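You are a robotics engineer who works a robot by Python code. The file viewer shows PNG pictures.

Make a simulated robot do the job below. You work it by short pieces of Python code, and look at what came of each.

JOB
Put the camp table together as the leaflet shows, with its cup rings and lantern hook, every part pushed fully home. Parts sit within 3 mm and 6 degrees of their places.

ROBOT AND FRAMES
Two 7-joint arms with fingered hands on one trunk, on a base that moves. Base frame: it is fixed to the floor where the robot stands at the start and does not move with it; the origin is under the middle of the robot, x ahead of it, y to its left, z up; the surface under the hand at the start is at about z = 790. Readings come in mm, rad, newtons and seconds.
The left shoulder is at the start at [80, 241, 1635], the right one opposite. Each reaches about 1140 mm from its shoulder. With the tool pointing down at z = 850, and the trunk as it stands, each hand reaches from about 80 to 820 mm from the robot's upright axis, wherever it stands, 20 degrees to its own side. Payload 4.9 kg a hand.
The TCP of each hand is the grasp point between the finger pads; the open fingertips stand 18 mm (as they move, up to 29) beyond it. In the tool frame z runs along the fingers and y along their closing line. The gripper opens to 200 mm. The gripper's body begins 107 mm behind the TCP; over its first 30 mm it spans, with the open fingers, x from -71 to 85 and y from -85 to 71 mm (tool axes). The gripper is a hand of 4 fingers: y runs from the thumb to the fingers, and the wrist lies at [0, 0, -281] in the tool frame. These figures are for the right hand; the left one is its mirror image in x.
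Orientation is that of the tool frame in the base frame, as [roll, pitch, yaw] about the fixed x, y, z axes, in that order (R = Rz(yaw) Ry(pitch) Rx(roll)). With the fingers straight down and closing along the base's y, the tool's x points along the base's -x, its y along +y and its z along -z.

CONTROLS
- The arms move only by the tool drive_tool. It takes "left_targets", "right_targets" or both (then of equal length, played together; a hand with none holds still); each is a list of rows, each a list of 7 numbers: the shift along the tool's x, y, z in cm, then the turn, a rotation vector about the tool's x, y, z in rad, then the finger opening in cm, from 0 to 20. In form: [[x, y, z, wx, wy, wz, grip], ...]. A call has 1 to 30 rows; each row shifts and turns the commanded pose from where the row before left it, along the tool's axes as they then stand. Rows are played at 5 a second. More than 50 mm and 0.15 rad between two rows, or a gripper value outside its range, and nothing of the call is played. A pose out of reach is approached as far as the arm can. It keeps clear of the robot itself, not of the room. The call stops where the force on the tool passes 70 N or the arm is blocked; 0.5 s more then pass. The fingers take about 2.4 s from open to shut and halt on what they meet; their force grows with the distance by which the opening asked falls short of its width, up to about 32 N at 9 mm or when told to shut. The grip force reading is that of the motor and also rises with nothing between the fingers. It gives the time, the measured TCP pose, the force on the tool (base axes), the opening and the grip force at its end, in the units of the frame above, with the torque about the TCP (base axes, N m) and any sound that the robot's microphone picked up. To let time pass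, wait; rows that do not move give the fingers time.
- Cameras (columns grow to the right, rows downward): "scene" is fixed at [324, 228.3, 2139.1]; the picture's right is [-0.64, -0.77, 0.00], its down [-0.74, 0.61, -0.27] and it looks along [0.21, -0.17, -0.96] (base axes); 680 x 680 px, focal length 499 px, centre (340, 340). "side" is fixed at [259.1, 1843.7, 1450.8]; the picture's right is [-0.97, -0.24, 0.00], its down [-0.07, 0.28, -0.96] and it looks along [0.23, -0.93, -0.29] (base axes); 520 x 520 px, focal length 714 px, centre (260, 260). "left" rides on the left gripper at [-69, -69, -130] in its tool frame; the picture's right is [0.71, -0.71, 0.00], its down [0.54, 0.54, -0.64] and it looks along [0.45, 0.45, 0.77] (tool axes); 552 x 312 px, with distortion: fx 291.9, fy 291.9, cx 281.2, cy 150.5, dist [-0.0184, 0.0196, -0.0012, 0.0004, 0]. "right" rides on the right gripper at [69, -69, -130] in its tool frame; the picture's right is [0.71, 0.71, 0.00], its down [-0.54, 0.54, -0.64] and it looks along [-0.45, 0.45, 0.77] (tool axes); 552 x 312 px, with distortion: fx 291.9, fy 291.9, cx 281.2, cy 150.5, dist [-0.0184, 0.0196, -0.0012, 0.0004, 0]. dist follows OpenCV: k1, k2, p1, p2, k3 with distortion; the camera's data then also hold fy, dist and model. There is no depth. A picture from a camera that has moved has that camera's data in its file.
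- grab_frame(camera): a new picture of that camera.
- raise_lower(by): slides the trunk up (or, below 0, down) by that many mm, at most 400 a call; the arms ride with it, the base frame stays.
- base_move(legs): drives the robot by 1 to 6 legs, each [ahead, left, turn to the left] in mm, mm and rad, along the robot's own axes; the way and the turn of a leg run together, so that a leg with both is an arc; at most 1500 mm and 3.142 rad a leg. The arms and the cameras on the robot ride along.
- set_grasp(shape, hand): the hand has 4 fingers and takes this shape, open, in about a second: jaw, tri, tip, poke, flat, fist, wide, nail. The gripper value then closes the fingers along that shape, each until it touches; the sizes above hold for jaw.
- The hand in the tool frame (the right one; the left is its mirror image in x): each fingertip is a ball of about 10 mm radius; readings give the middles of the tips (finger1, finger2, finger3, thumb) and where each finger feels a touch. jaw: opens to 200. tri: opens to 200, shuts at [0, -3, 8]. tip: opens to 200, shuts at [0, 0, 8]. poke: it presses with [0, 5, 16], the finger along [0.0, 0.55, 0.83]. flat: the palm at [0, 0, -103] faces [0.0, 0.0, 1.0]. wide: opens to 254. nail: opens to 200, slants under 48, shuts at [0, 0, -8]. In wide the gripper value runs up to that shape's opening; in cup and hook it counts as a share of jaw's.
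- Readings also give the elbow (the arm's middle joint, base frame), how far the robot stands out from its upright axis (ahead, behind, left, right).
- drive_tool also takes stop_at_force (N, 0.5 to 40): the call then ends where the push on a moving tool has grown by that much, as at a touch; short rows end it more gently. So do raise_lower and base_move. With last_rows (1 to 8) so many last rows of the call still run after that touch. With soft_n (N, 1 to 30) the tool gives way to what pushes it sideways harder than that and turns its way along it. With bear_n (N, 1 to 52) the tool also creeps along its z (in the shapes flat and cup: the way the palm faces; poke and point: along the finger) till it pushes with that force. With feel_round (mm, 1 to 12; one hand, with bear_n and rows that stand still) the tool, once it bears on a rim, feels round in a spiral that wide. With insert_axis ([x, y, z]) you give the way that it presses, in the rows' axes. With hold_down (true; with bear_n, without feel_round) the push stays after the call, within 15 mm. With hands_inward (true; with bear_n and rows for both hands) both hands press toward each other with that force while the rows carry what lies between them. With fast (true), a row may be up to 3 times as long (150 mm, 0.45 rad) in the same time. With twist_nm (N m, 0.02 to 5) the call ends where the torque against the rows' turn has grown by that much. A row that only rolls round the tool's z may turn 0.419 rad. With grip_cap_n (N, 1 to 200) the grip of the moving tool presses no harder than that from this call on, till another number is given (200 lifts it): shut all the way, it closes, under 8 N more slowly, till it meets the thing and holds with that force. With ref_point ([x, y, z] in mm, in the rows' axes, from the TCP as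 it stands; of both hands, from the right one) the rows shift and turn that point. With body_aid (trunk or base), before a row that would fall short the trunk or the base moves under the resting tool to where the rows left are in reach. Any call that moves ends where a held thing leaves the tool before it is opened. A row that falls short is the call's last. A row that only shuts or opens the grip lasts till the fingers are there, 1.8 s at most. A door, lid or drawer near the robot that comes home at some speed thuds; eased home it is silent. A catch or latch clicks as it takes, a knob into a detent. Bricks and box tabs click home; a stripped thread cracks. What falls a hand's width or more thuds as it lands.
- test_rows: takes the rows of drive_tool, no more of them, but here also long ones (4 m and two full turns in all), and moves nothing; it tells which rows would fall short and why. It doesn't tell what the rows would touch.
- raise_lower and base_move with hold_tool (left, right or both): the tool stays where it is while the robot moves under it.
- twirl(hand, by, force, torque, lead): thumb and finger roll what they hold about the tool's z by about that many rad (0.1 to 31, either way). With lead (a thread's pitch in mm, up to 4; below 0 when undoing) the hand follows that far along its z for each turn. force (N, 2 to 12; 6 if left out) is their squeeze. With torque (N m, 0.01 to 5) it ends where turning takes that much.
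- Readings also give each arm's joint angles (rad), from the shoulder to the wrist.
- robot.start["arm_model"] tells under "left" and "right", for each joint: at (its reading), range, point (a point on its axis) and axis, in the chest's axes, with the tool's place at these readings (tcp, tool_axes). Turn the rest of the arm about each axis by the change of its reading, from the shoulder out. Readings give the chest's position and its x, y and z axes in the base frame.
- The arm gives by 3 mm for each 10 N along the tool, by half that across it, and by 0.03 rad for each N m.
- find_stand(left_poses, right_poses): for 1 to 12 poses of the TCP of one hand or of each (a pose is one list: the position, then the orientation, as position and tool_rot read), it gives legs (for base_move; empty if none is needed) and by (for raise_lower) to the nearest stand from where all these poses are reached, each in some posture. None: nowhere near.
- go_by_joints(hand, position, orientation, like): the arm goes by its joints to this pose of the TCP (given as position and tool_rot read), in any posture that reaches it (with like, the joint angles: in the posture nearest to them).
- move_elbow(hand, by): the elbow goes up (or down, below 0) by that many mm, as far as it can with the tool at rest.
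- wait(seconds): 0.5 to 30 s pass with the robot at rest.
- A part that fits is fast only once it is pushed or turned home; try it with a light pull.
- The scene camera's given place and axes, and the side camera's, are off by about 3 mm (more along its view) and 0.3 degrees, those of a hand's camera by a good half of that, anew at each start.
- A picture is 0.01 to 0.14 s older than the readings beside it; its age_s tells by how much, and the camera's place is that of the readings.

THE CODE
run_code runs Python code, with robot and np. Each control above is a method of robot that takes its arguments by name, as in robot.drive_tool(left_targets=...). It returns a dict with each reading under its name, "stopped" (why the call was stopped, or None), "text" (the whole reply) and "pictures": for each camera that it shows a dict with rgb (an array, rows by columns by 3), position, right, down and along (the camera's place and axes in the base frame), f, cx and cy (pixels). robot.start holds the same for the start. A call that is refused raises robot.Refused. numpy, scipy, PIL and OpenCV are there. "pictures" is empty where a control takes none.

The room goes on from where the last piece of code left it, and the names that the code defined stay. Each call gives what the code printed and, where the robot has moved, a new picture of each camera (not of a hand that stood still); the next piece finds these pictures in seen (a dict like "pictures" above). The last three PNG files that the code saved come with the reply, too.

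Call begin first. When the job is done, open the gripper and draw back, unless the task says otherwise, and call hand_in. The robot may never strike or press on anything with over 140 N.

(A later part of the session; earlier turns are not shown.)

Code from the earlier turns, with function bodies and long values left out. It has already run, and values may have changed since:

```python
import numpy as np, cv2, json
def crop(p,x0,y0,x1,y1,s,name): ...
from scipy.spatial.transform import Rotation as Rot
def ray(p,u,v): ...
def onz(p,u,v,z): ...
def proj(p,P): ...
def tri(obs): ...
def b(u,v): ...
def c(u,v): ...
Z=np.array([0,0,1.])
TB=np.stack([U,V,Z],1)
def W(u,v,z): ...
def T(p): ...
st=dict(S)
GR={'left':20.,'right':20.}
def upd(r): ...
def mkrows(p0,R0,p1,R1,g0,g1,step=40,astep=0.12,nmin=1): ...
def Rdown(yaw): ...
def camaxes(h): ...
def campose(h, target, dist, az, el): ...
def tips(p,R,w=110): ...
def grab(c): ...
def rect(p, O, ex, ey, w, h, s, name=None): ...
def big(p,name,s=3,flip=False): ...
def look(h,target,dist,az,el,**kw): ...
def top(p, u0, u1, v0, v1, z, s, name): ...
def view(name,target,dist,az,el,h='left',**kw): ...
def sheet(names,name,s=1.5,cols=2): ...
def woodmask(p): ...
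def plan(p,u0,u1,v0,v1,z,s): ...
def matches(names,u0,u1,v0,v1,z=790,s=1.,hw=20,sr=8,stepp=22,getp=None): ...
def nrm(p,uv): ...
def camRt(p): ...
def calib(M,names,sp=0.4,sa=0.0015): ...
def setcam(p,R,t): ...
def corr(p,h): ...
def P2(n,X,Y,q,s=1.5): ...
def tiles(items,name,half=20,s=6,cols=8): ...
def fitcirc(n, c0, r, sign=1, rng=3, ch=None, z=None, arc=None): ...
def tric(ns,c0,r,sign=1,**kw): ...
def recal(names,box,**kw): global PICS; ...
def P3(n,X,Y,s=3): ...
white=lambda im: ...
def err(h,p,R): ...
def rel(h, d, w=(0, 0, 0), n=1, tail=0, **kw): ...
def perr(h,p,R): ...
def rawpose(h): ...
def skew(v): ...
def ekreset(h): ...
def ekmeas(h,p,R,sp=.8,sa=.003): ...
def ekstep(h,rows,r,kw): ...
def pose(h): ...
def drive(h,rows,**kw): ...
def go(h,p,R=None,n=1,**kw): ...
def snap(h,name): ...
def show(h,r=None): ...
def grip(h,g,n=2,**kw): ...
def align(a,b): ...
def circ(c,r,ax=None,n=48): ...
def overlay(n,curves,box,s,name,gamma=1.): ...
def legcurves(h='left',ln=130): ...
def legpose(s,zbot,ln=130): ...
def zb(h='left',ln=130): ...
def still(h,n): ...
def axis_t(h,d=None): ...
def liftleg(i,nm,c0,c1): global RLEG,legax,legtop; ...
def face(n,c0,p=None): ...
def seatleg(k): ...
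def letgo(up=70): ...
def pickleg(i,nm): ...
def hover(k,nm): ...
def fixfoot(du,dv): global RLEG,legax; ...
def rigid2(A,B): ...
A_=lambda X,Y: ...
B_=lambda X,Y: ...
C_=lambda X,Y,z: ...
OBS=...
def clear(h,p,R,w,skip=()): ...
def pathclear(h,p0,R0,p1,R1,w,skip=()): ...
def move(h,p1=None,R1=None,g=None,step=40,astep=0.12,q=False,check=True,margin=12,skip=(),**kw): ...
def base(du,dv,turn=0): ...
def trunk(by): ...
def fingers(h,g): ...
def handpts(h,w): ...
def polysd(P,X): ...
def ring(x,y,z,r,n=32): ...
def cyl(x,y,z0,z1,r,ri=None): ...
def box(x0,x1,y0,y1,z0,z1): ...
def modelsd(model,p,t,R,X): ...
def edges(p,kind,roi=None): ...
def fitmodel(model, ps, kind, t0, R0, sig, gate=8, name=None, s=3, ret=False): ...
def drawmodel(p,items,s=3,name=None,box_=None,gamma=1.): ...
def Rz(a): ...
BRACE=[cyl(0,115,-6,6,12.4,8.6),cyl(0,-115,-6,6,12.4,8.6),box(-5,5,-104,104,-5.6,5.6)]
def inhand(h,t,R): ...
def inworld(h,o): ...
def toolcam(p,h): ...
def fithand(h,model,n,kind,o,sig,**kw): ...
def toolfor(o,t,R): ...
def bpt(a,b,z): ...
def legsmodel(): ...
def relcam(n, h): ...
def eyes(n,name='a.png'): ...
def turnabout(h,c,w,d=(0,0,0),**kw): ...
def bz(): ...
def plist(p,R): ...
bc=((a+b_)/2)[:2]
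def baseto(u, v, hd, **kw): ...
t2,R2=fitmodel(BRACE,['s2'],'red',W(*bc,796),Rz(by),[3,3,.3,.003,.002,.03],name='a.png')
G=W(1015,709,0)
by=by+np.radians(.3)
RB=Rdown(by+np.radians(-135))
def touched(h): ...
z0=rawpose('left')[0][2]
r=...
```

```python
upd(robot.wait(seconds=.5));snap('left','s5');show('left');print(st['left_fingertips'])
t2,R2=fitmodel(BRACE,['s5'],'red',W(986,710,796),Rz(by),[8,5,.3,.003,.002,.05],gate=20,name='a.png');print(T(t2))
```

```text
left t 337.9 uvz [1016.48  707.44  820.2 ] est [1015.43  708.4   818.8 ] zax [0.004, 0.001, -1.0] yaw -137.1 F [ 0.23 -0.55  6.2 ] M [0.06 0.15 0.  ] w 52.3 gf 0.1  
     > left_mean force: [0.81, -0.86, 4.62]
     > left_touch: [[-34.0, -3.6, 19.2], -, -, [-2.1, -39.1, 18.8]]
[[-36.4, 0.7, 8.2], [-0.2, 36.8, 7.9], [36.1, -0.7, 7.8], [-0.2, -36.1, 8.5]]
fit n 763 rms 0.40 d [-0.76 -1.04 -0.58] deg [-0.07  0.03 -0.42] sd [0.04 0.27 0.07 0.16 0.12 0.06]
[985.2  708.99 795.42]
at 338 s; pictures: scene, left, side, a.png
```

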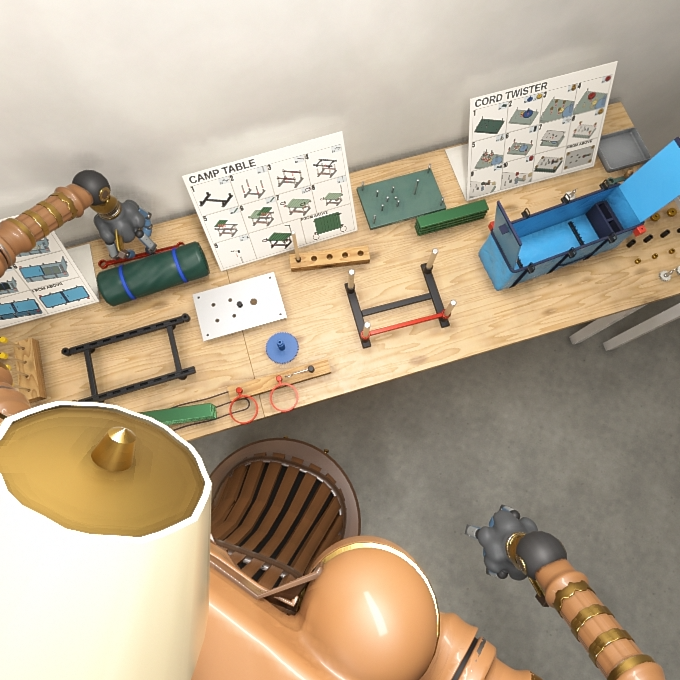

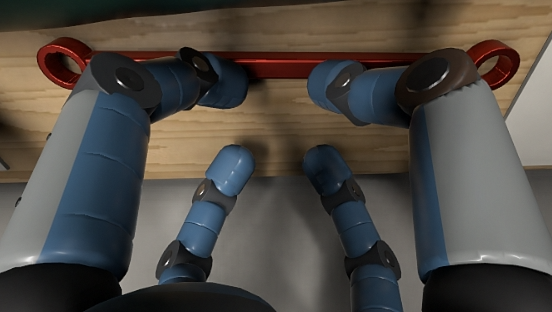

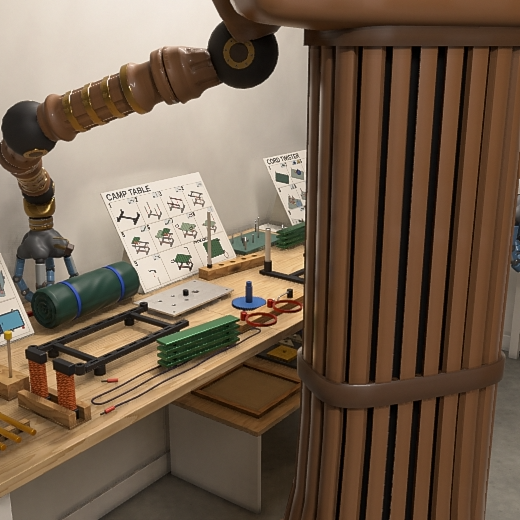

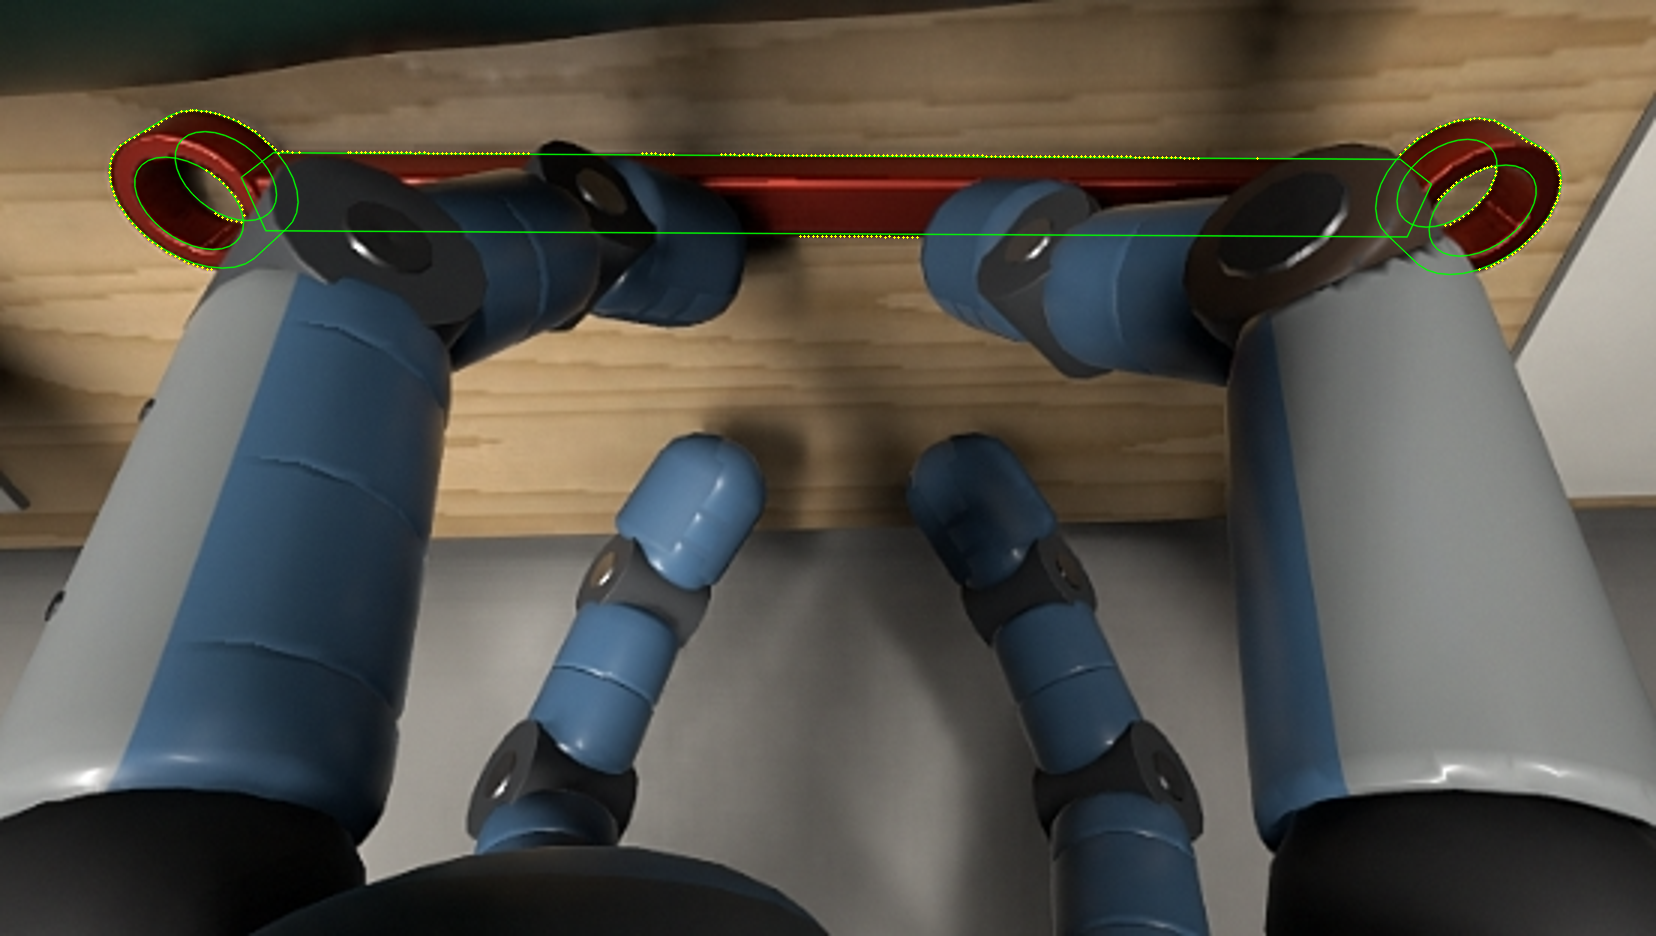

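```python
rel('left',(0,0,10),n=2);fingers('left',4.0)
by=by-np.radians(.2);RB=Rdown(by+np.radians(-135))
go('left',W(1000.5,709,827),RB,check=False)
r=move('left',W(1000.5,709,812),RB,step=3,stop_at_force=2.5,check=False)
z0=rawpose('left')[0][2];print(z0)
if r['stopped'] and 815<z0<825:
    rel('left',(0,0,-1.2));show('left')
    r=rel('left',(22,-1,0),n=11,stop_at_force=8);show('left')
rel('left',(0,0,8),n=2)
snap('left','s6')
t2,R2=fitmodel(BRACE,['s6'],'red',W(996,709,796),Rz(by),[15,5,.3,.003,.002,.05],gate=30,name='a.png');print(T(t2))
```

```text
Traceback (most recent call last):
  File "code67", line 2, in <module>
    rel('left',(0,0,10),n=2);fingers('left',4.0)
                             ~~~~~~~^^^^^^^^^^^^
  File "code43", line 4, in fingers
    c_=clear(h,*pose(h),g*10);assert c_[0]>5,c_
                                     ^^^^^^^
AssertionError: (-5.1, 'roll')
at 339 s; pictures: scene, left, side
```

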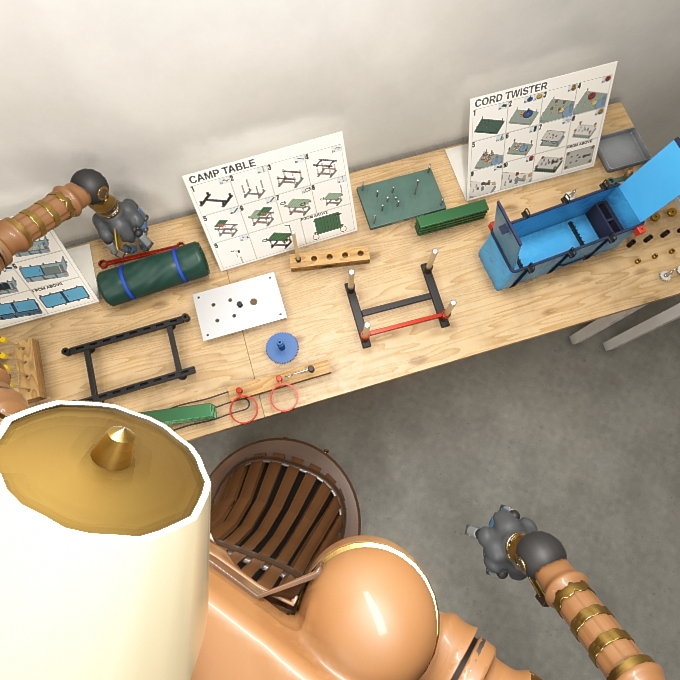

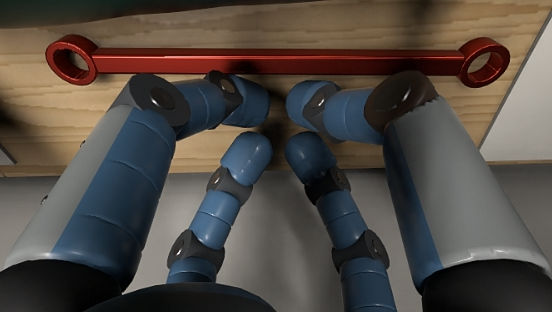

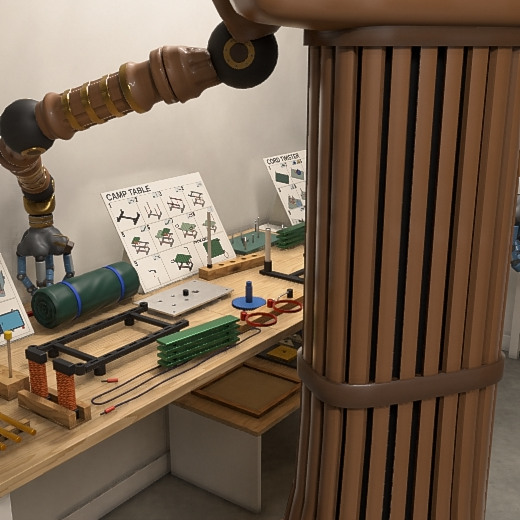

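```python
OBS.pop('roll',None)
_clear=clear
def clear(h,p,R,w,skip=()):
    c_=_clear(h,p,R,w,skip)
    H=handpts(h,w);Q=(p+H[:,:3]@R.T)@TB
    uc=893-(Q[:,1]-707)*.045
    d=np.maximum(np.hypot(Q[:,0]-uc,Q[:,2]-840)-51,0);dv=np.maximum(np.maximum(522-Q[:,1],Q[:,1]-826),0)
    d=round(float((np.hypot(d,dv)-H[:,3]).min()),1)
    return c_ if 'roll' in skip else min(c_,(d,'roll'))
by=by-np.radians(.2);RB=Rdown(by+np.radians(-135))
print(clear('left',W(1015,709,835),RB,115),[clear('left',W(u,709,z),RB,w) for u,z,w in[(1002,821,40),(1000,821,30),(997,821,25),(1024,821,30),(1005,809,30),(1010,809,35)]])
```

```text
(-1.6, 'roll') [(-0.3, 'roll'), (-0.2, 'roll'), (-2.1, 'roll'), (10.1, 'wall'), (-0.3, 'roll'), (3.7, 'roll')]
at 339 s; pictures: none, as the robot has not moved
```

```python
GR['left']=3.8;drive('left',still('left',3))
go('left',W(1002.5,709,828),RB,check=False)
r=move('left',W(1002.5,709,812),RB,step=3,stop_at_force=2.5,check=False)
z0=rawpose('left')[0][2];print(z0)
if r['stopped'] and 815<z0<825:
    rel('left',(0,0,-1.5));show('left')
    r=rel('left',(22,-1,0),n=11,stop_at_force=8);show('left')
rel('left',(0,0,8),n=2)
snap('left','s6')
t2,R2=fitmodel(BRACE,['s6'],'red',W(996,709,796),Rz(by),[15,5,.3,.003,.002,.05],gate=30,name='a.png');print(T(t2))
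```

```text
left t 341.0 uvz [1002.08  710.52  827.4 ] est [1002.41  709.32  827.87] zax [0.001, -0.0, -1.0] yaw -137.3 F [-0.04  0.09 -0.8 ] M [ 0.03 -0.02  0.02] w 38.5 gf 0.1  
left t 342.4 uvz [1001.44  708.95  820.5 ] est [1001.44  708.95  820.5 ] zax [0.0, 0.002, -1.0] yaw -137.6 F [-0.09 -0.04 -0.3 ] M [-0.03  0.02 -0.01] w 38.7 gf 0.0 STOP: stopped in row 4 (left hand): the force on the tool changed by as much as was asked; the commanded pose now lies on the row's line, as far along as the tool got
820.5
left t 342.7 uvz [1001.32  709.23  820.4 ] est [1001.44  708.95  819.  ] zax [0.0, 0.002, -1.0] yaw -137.6 F [-0.12  0.28  2.6 ] M [-0.01  0.02  0.01] w 38.7 gf 0.0  
     > left_touch: [[-27.1, -0.5, 18.6], -, -, [2.2, -30.6, 18.7]]
left t 345.4 uvz [1023.38  707.28  820.3 ] est [1023.41  707.61  819.65] zax [-0.0, 0.002, -1.0] yaw -137.6 F [-0.94  0.69 -0.2 ] M [0.02 0.02 0.01] w 39.5 gf 0.0  
fit n 1330 rms 0.49 d [-10.08  -0.51   0.3 ] deg [ 0.03  3.08 -0.17] sd [0.03 0.22 0.07 0.13 0.4  0.05]
[985.9  708.91 796.3 ]
at 346 s; pictures: scene, left, side, a.png
```

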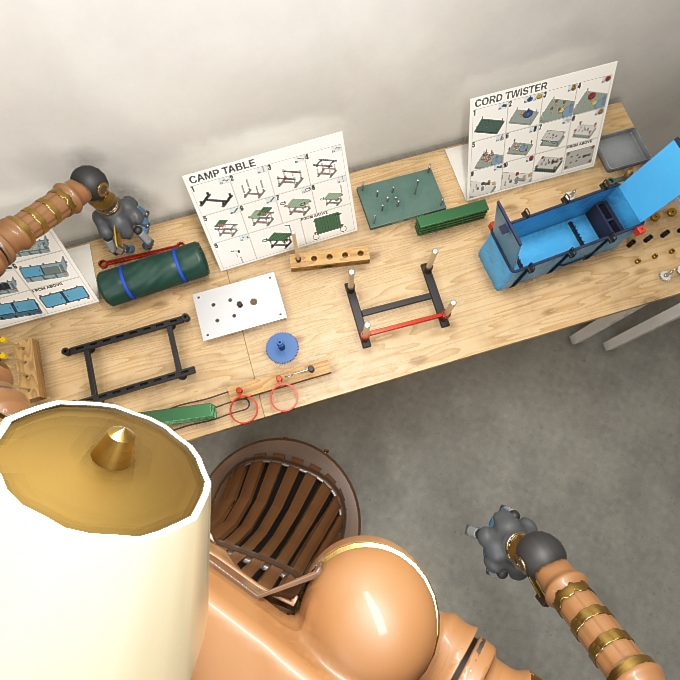

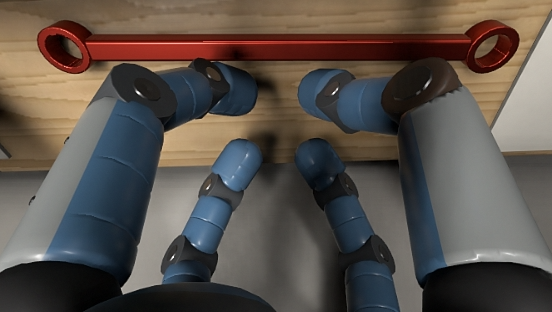

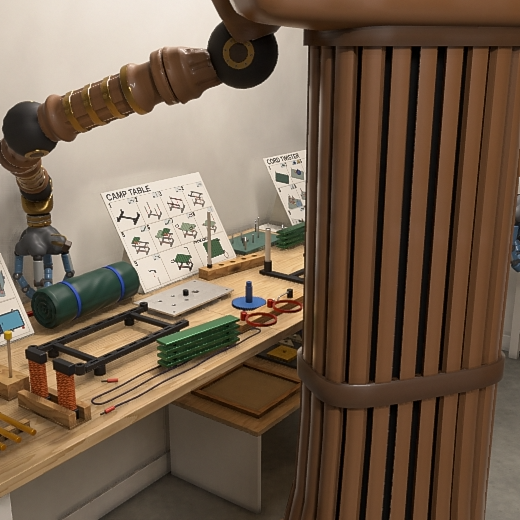

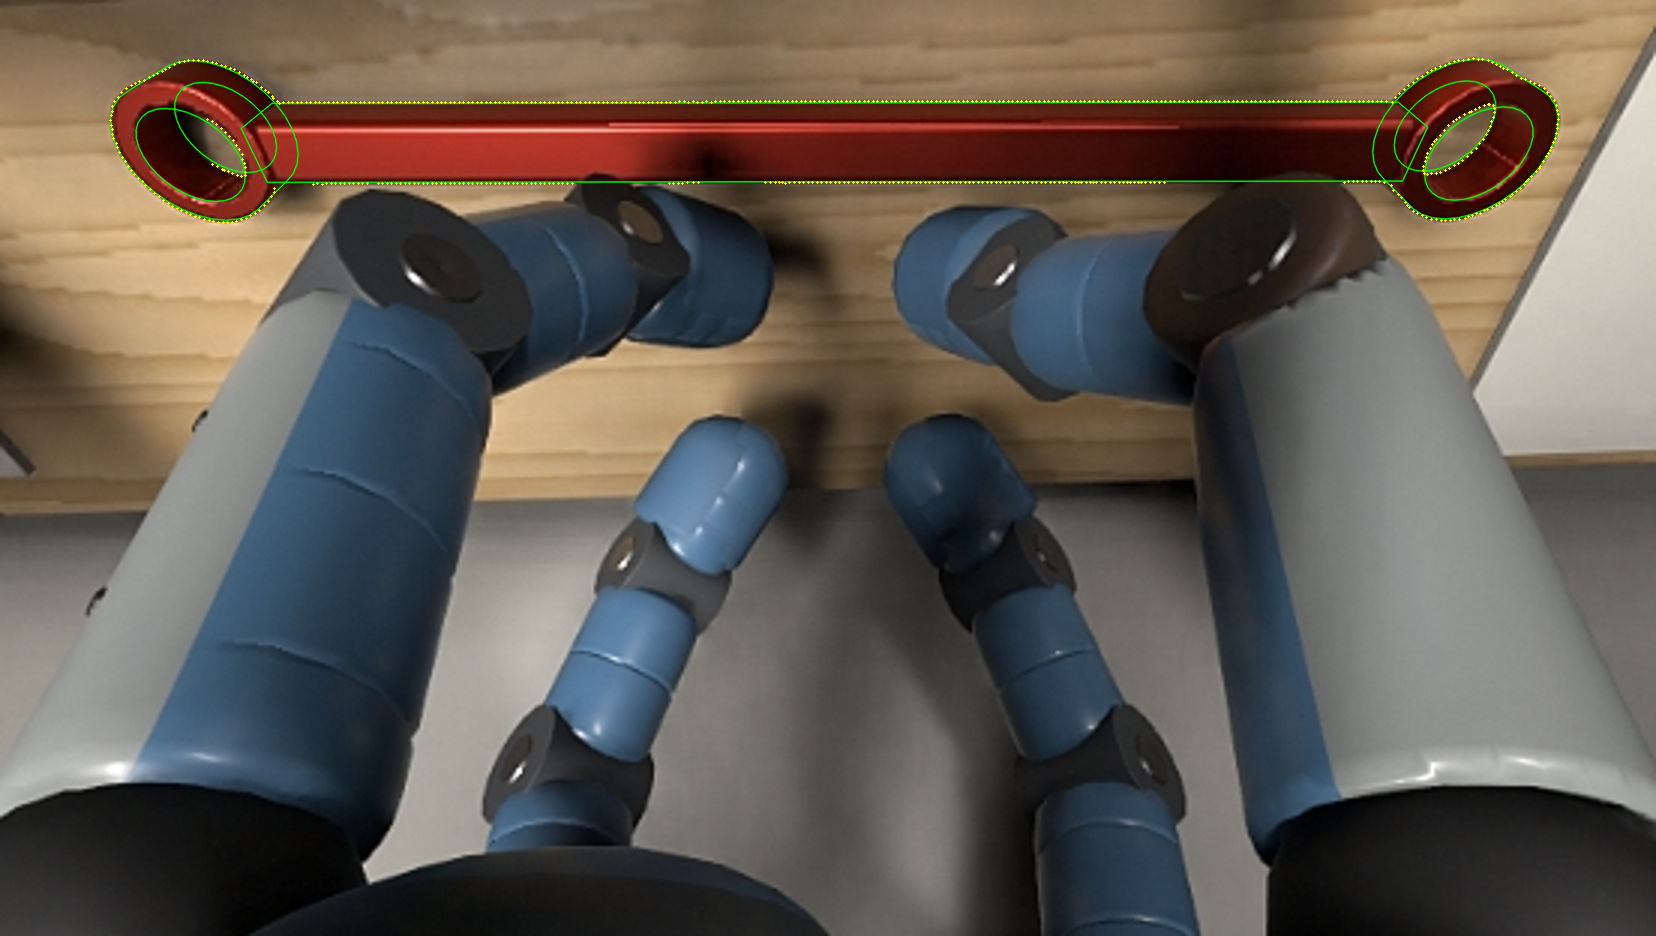

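```python
from scipy.optimize import differential_evolution
by2=by-np.radians(.17);bn=np.array([np.cos(by2),np.sin(by2)]);bt=np.array([-np.sin(by2),np.cos(by2)]);bc2=np.array([985.7,709])
def mk(x):
    u,v,z,yaw,t1,t2_,w=x
    return W(u,v,z),Rot.from_rotvec(W(t1,t2_,0)).as_matrix()@Rdown(by2+np.radians(-135)+yaw),w
def cost(x,pr=False):
    p,R,w=mk(x);r_=w/2+10
    Q=np.array([T(p+R@np.array(t)) for t in([-r_,0,8],[0,-r_,8],[r_,0,8],[0,r_,8])])
    lat=(Q[:,:2]-bc2)@bn;al=(Q[:,:2]-bc2)@bt
    pen=max(0,lat[0]+14)+max(0,lat[1]+14)+max(0,Q[0,2]-807)+max(0,Q[1,2]-807)+np.maximum(0,802-Q[:,2]).sum()+max(0,al[0]+12)*.3
    c_=clear('left',p,R,w)
    if pr: print(c_,pen,lat,al,Q[:,2])
    return -c_[0]+5*pen
o=differential_evolution(cost,[(1000,1040),(690,790),(808,825),(-.4,.4),(-.15,.15),(-.15,.15),(60,170)],seed=1,maxiter=150,popsize=15,tol=1e-3,polish=False)
print(o.x,np.degrees(o.x[3:6]));cost(o.x,True)
```

```text
[1015.12  744.48  812.49    0.09   -0.      0.05  108.8 ] [ 4.91 -0.15  3.04]
(5.2, 'roll') 0.0 [-14.01 -21.81  68.8   76.6 ] [-12.55  78.19  85.98  -4.76] [806.94 806.9  802.07 802.11]
at 346 s; pictures: none, as the robot has not moved
```

```python
x0=o.x.copy();x1=np.array([1019,711,812,0,0,0,45.])
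for t in np.linspace(0,1,6): cost(x0+(x1-x0)*t,True)
p0_,R0_,w0=mk(x0)
print([clear('left',p0_+Z*dz,R0_,w0) for dz in(5,10,20,30)])
move('left',p0_+Z*22,R0_,check=False,step=10,q=True)
GR['left']=w0/10;drive('left',still('left',6));show('left')
go('left',p0_+Z*15,R0_,check=False,step=10)
r=move('left',p0_,R0_,step=3,stop_at_force=3,check=False)
snap('left','s7')
```

```text
(5.2, 'roll') 0.0 [-14.01 -21.81  68.8   76.6 ] [-12.55  78.19  85.98  -4.76] [806.94 806.9  802.07 802.11]
(6.8, 'roll') 4.471992666404617 [ -9.53 -15.16  66.63  72.26] [-13.67  68.19  73.81  -8.05] [806.19 806.1  802.62 802.7 ]
(8.4, 'roll') 14.519084508577443 [-4.86 -8.62 64.28 68.04] [-14.92  58.01  61.76 -11.17] [805.51 805.41 803.09 803.19]
(10.2, 'roll') 25.773928569477007 [-0.01 -2.21 61.74 63.94] [-16.31  47.66  49.85 -14.12] [804.92 804.84 803.48 803.56]
(11.1, 'roll') 37.06948977544879 [ 5.01  4.06 59.04 59.98] [-17.84  37.14  38.08 -16.89] [804.41 804.37 803.79 803.83]
(11.8, 'roll') 48.39474340750533 [10.2  10.2  56.16 56.16] [-19.5   26.46  26.46 -19.5 ] [804. 804. 804. 804.]
[(5.2, 'wall'), (5.2, 'wall'), (5.2, 'wall'), (5.2, 'wall')]
left t 349.7 uvz [1014.21  746.05  834.7 ] est [1014.88  744.97  834.65] zax [-0.054, -0.003, -0.999] yaw -132.6 F [-2.47 -0.06  0.  ] M [ 0.01 -0.09 -0.09] w 109.2 gf 0.1  
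     > left_mean force: [-1.04, 0.66, -0.13]
     > left_touch: [-, [8.0, 96.3, -54.4], -, -]
left t 350.4 uvz [1015.1   745.23  827.2 ] est [1015.12  744.55  827.46] zax [-0.053, -0.003, -0.999] yaw -132.7 F [-2.78 -0.08  1.2 ] M [-0.03 -0.24 -0.17] w 109.5 gf 0.0  
     > left_touch: [-, [8.8, 96.2, -55.4], -, -]
left t 351.7 uvz [1014.28  746.4   821.7 ] est [1014.28  746.4   821.7 ] zax [-0.05, -0.003, -0.999] yaw -132.9 F [-0.82  0.41  0.5 ] M [-0.01 -0.06  0.  ] w 108.9 gf 0.0 STOP: stopped in row 4 (left hand): the force on the tool changed by as much as was asked; the commanded pose now lies on the row's line, as far along as the tool got
     > left_touch: [-, [8.5, 96.4, -55.0], -, -]
at 352 s; pictures: scene, left, side
```

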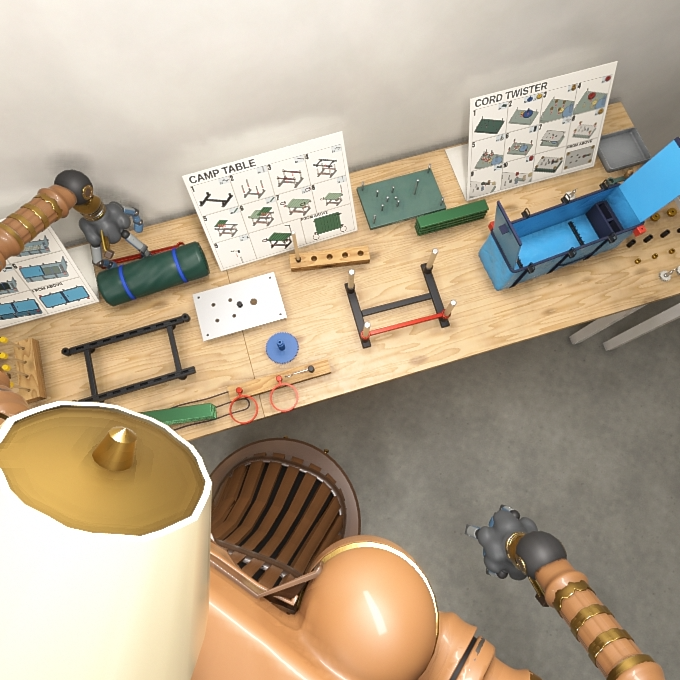

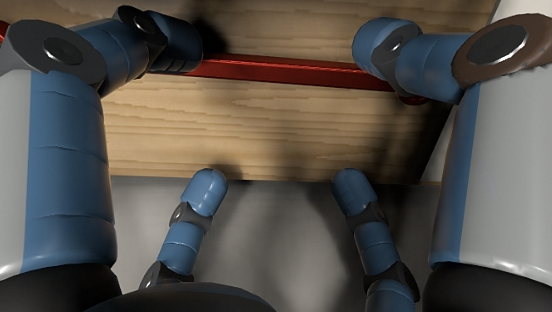

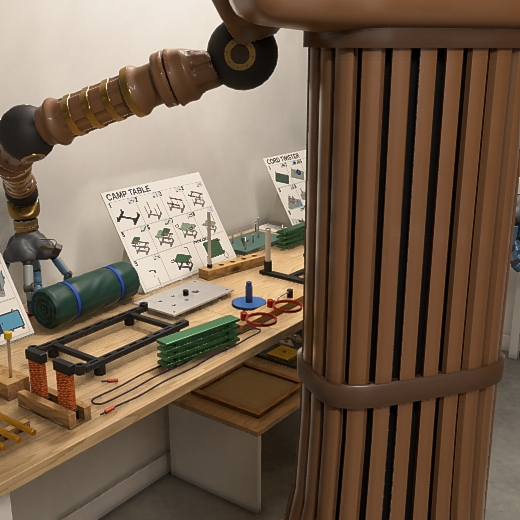

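```python
OBS['wall']=((1093,2000),(-2000,2000),3000)
x0[0]-=3;p0_,R0_,w0=mk(x0)
move('left',p0_+Z*9,R0_,check=False)
r=move('left',p0_,R0_,step=3,stop_at_force=3,check=False)
if not r['stopped']:
    rows=[];pp,Rp=pose('left')
    for t in np.linspace(0,1,17)[1:]:
        pn,Rn,wn=mk(x0+(x1-x0)*t);rows+=mkrows(pp,Rp,pn,Rn,0,wn/10);pp,Rp=pn,Rn
    GR['left']=4.5
    r=drive('left',rows+still('left',2),stop_at_force=6);show('left')
snap('left','s8')
t2,R2=fitmodel(BRACE,['s8'],'red',W(1010,709,796),Rz(by),[15,8,.3,.003,.002,.08],gate=30,name='a.png');print(T(t2))
```

```text
left t 352.2 uvz [1014.28  743.04  821.5 ] est [1013.21  743.76  821.5 ] zax [-0.053, -0.002, -0.999] yaw -132.6 F [0.49 0.64 0.1 ] M [ 0.01 -0.01 -0.01] w 108.9 gf 0.0  
left t 353.8 uvz [1012.37  742.68  812.4 ] est [1012.37  742.68  812.4 ] zax [-0.053, -0.002, -0.999] yaw -132.5 F [-0.15 -0.17  0.9 ] M [-0.   -0.04 -0.02] w 108.9 gf 0.1 STOP: stopped in row 4 (left hand): the force on the tool changed by as much as was asked; the commanded pose now lies on the row's line, as far along as the tool got
     > left_touch: [-, [6.0, 63.7, 18.6], -, -]
fit n 337 rms 0.13 d [-8.95 -0.   -0.  ] deg [ 0.   0.  -0.1] sd [0.15 8.   0.3  0.17 0.11 0.1 ]
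[1001.06  709.37  796.  ]
at 354 s; pictures: scene, left, side, a.png
```

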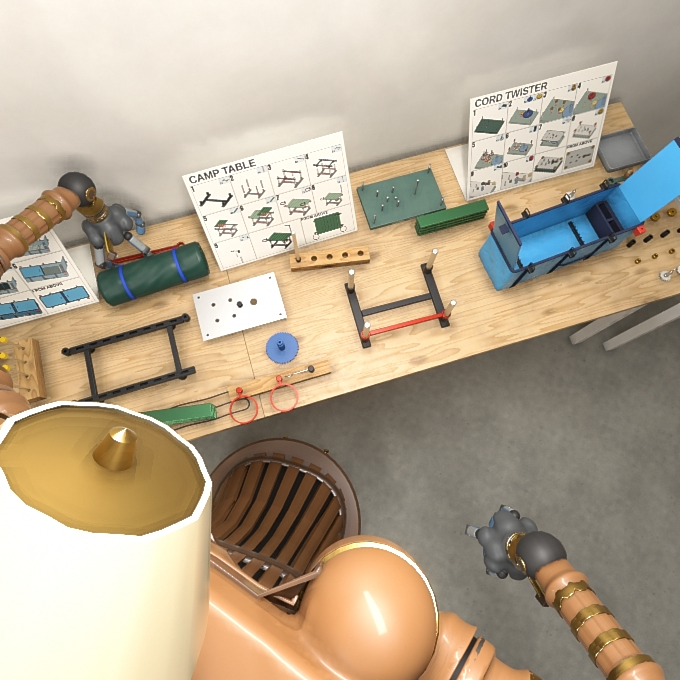

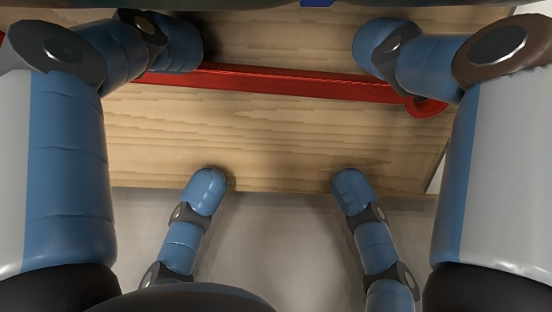

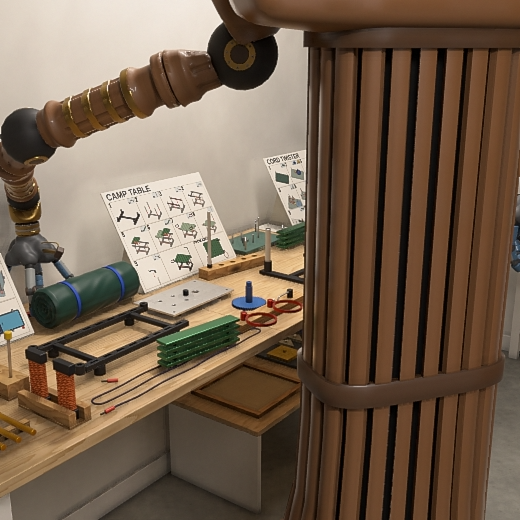

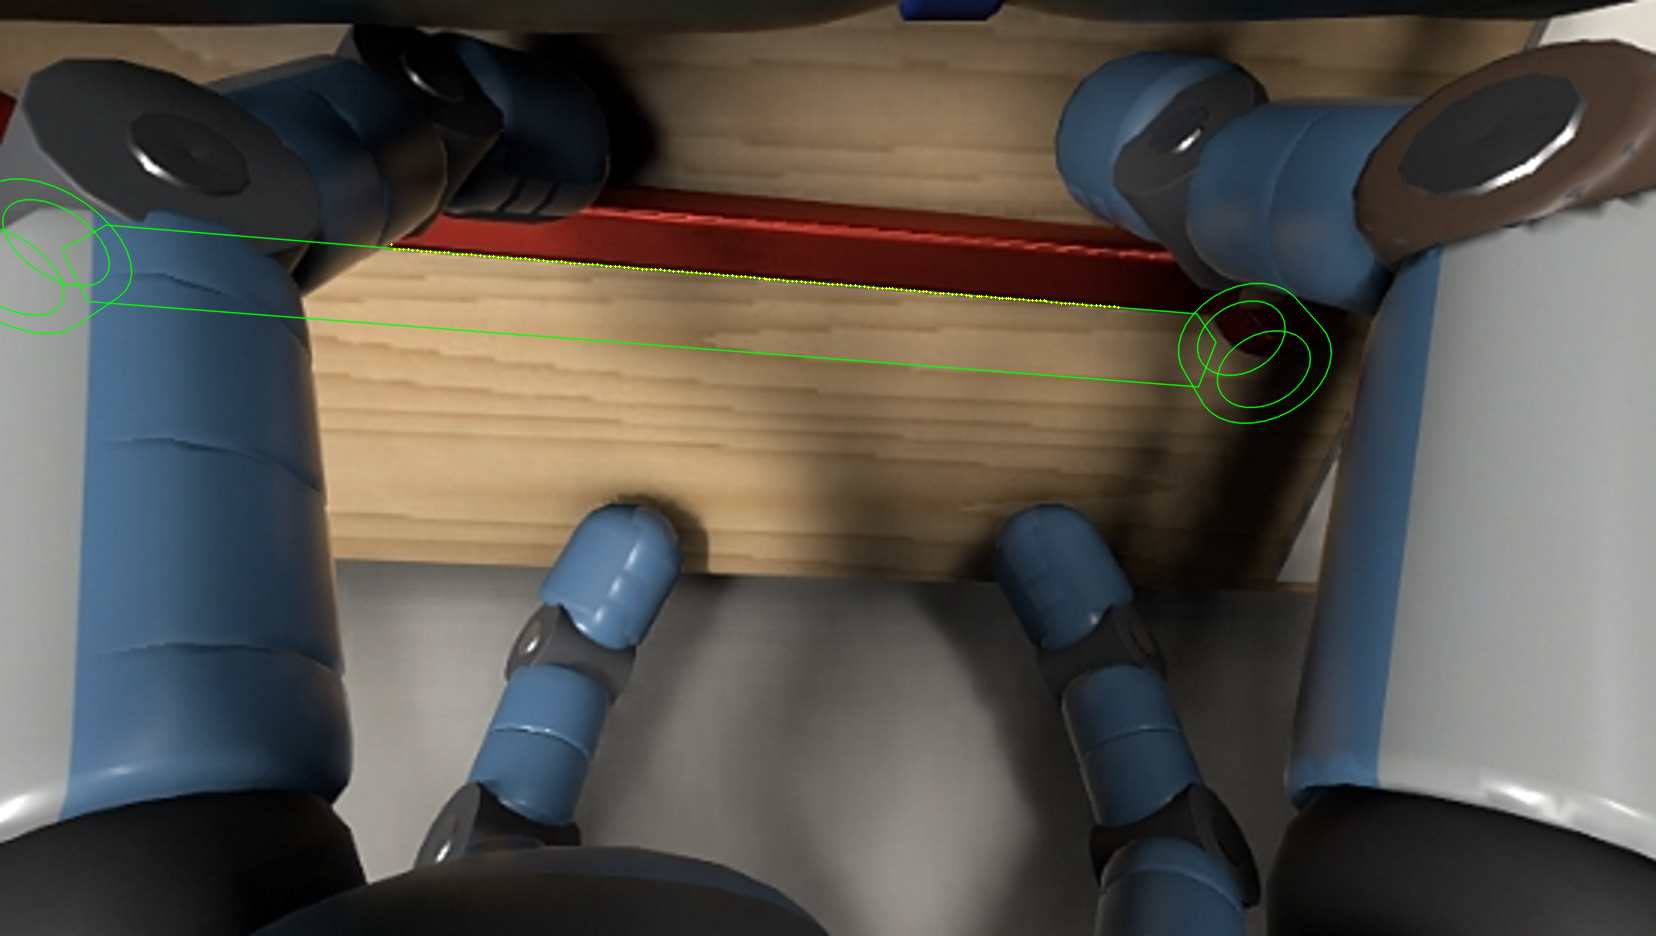

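```python
x0[2]+=.8;x1[0]=1018
move('left',*mk(x0)[:2],check=False,q=True)
rows=[];pp,Rp=pose('left')
for t in np.linspace(0,1,17)[1:]:
    pn,Rn,wn=mk(x0+(x1-x0)*t);rows+=mkrows(pp,Rp,pn,Rn,0,wn/10);pp,Rp=pn,Rn
GR['left']=4.5
r=drive('left',rows+still('left',2),stop_at_force=6);show('left')
snap('left','s8')
t2,R2=fitmodel(BRACE,['s8'],'red',W(1009,709,796),Rz(by),[15,8,.3,.003,.002,.08],gate=14,name='a.png');print(T(t2))
```

```text
left t 358.3 uvz [1017.35  708.99  812.2 ] est [1017.8   710.32  812.05] zax [-0.001, 0.001, -1.0] yaw -137.5 F [-0.05 -0.13  0.4 ] M [-0.    0.01  0.03] w 42.5 gf 0.1  
     > left_mean force: [0.04, -0.47, 0.37]
fit n 307 rms 0.28 d [4.91 1.99 0.16] deg [-0.   -0.01  2.54] sd [0.07 0.31 0.1  0.16 0.11 0.11]
[1013.99  710.79  796.16]
at 358 s; pictures: scene, left, side, a.png
```

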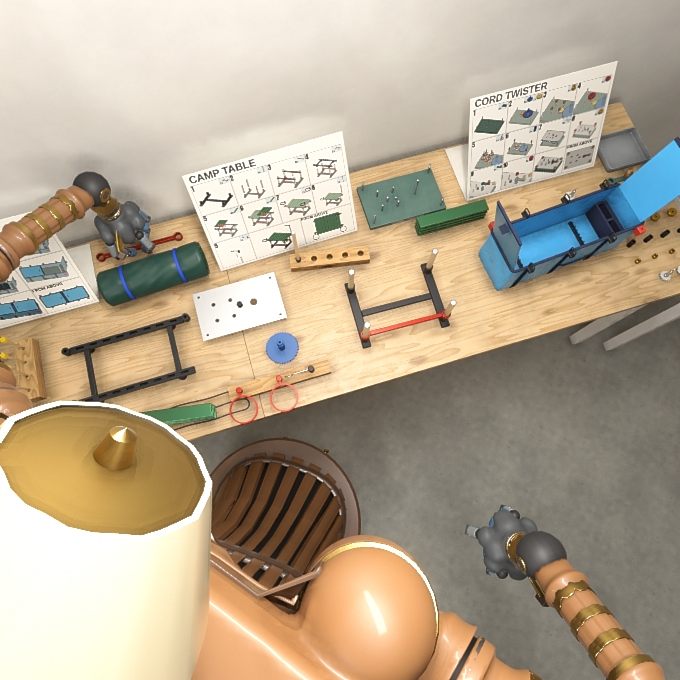

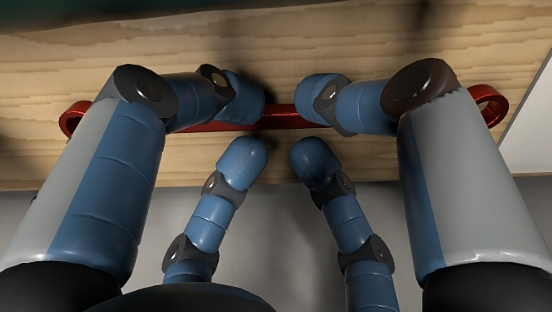

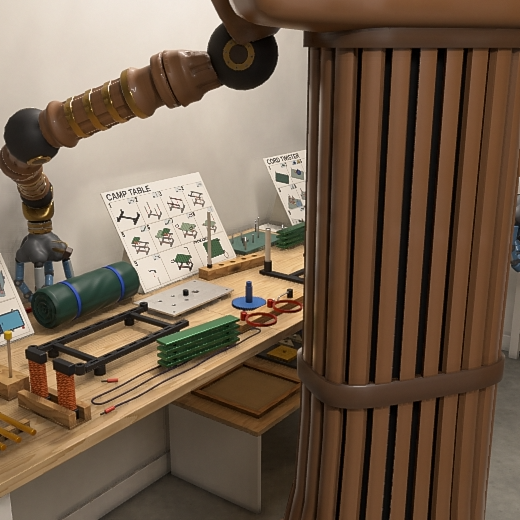

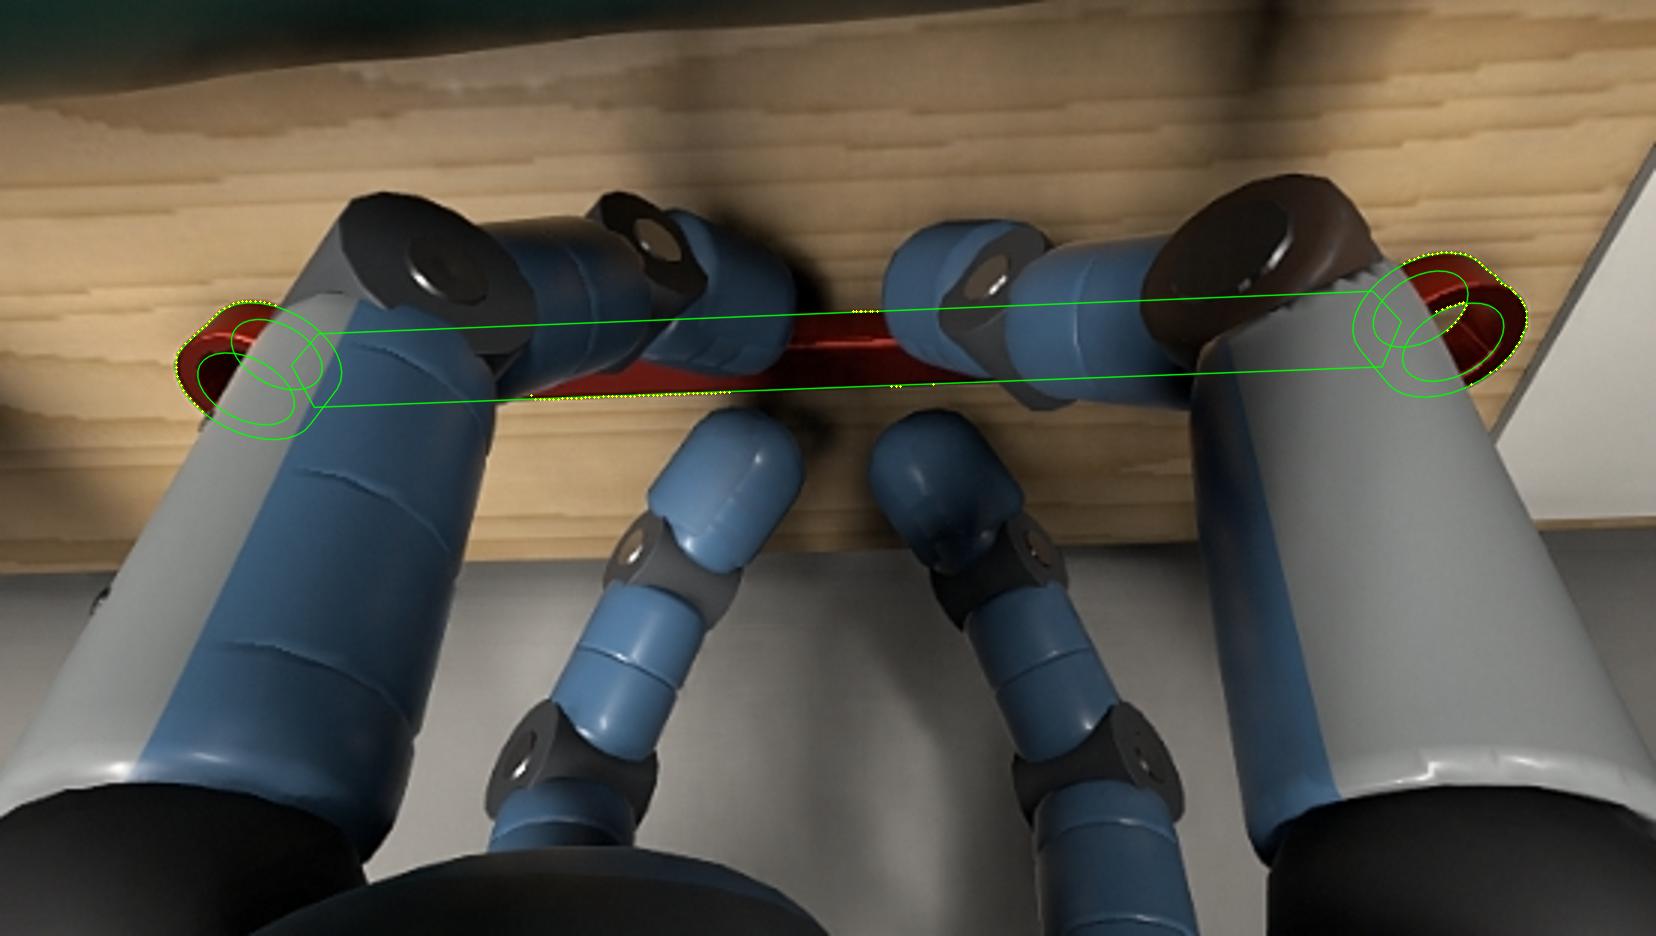

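```python
yawof=lambda R:np.arctan2(-T(R[:,1])[0],T(R[:,1])[1])
by=yawof(R2);bc=T(t2)[:2];RB=Rdown(by+np.radians(-135))
GR['left']=4.5;drive('left',still('left',2))
go('left',W(*bc,813),RB,check=False)
r=move('left',W(*bc,805),RB,step=3,stop_at_force=3,check=False)
r=grip('left',0,4,grip_cap_n=15,bear_n=3)
snap('left','s9')
HB=fithand('left',BRACE,'s9','red',inhand('left',t2,R2),[2,2,1.5,.004,.01,.05])
p,R=pose('left');move('left',p+Z*15,RB,step=5,check=False)
move('left',p+Z*130,RB,step=15,check=False,stop_at_force=5)
snap('left','s10')
HB=fithand('left',BRACE,'s10','red',HB,[1,.5,1,.05,.05,.05],name='a.png');print(HB[0])
```

```text
left t 359.8 uvz [1014.    710.52  813.6 ] est [1013.99  710.73  813.12] zax [-0.0, 0.001, -1.0] yaw -134.8 F [ 0.06  0.89 -0.5 ] M [ 0.01 -0.04  0.01] w 45.3 gf 0.0  
left t 361.1 uvz [1014.27  709.87  809.3 ] est [1014.27  709.87  809.3 ] zax [-0.0, 0.003, -1.0] yaw -134.8 F [-1.14  0.39  0.3 ] M [0. 0. 0.] w 45.9 gf 0.1 STOP: stopped in row 3 (left hand): the force on the tool changed by as much as was asked; the commanded pose now lies on the row's line, as far along as the tool got
left t 364.3 uvz [1014.16  710.91  807.8 ] est [1014.16  710.91  807.8 ] zax [-0.0, 0.004, -1.0] yaw -134.9 F [0.25 0.43 4.4 ] M [-0.03 -0.03 -0.06] w 20.4 gf 15.2  
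     > left_mean force: [-0.05, 0.38, 3.9]
     > left_touch: [[-10.0, 1.6, 5.0], [-0.5, 10.0, 6.2], [10.6, -1.0, 6.5], [4.2, -11.7, 6.4]]
     tips [[-13.8, -4.2, 6.0], [1.2, 13.7, 7.1], [15.5, 3.8, 6.3], [0.4, -15.9, 5.8]]
fit n 410 rms 0.28 d [0.29 2.03 0.65] deg [-0.28 -0.67 -2.06] sd [0.07 0.37 0.08 0.21 0.52 0.13]
left t 365.4 uvz [1013.02  710.54  819.7 ] est [1013.23  710.62  820.27] zax [-0.001, -0.003, -1.0] yaw -134.8 F [-0.47  0.35 -0.4 ] M [-0.03  0.01  0.  ] w 21.5 gf 15.2  
     > left_touch: [[-9.8, 1.5, 5.4], [-1.2, 9.7, 5.8], [11.4, -1.5, 5.7], [4.1, -13.1, 5.7]]
left t 370.6 uvz [1013.9   712.32  939.2 ] est [1014.09  711.72  938.44] zax [-0.001, -0.003, -1.0] yaw -134.8 F [-0.36 -0.69  0.2 ] M [0.   0.   0.03] w 21.5 gf 15.3  
     > left_touch: [[-9.8, 1.1, 6.1], [-2.5, 10.7, 6.4], [11.1, -0.8, 5.9], [4.0, -13.0, 4.8]]
fit n 29 rms 0.14 d [-0.24  0.02  0.24] deg [ 0.85 -0.15  0.51] sd [0.61 0.49 0.51 0.39 2.18 0.38]
[ 1.25 -1.43 10.76]
at 371 s; pictures: scene, left, side, a.png
```

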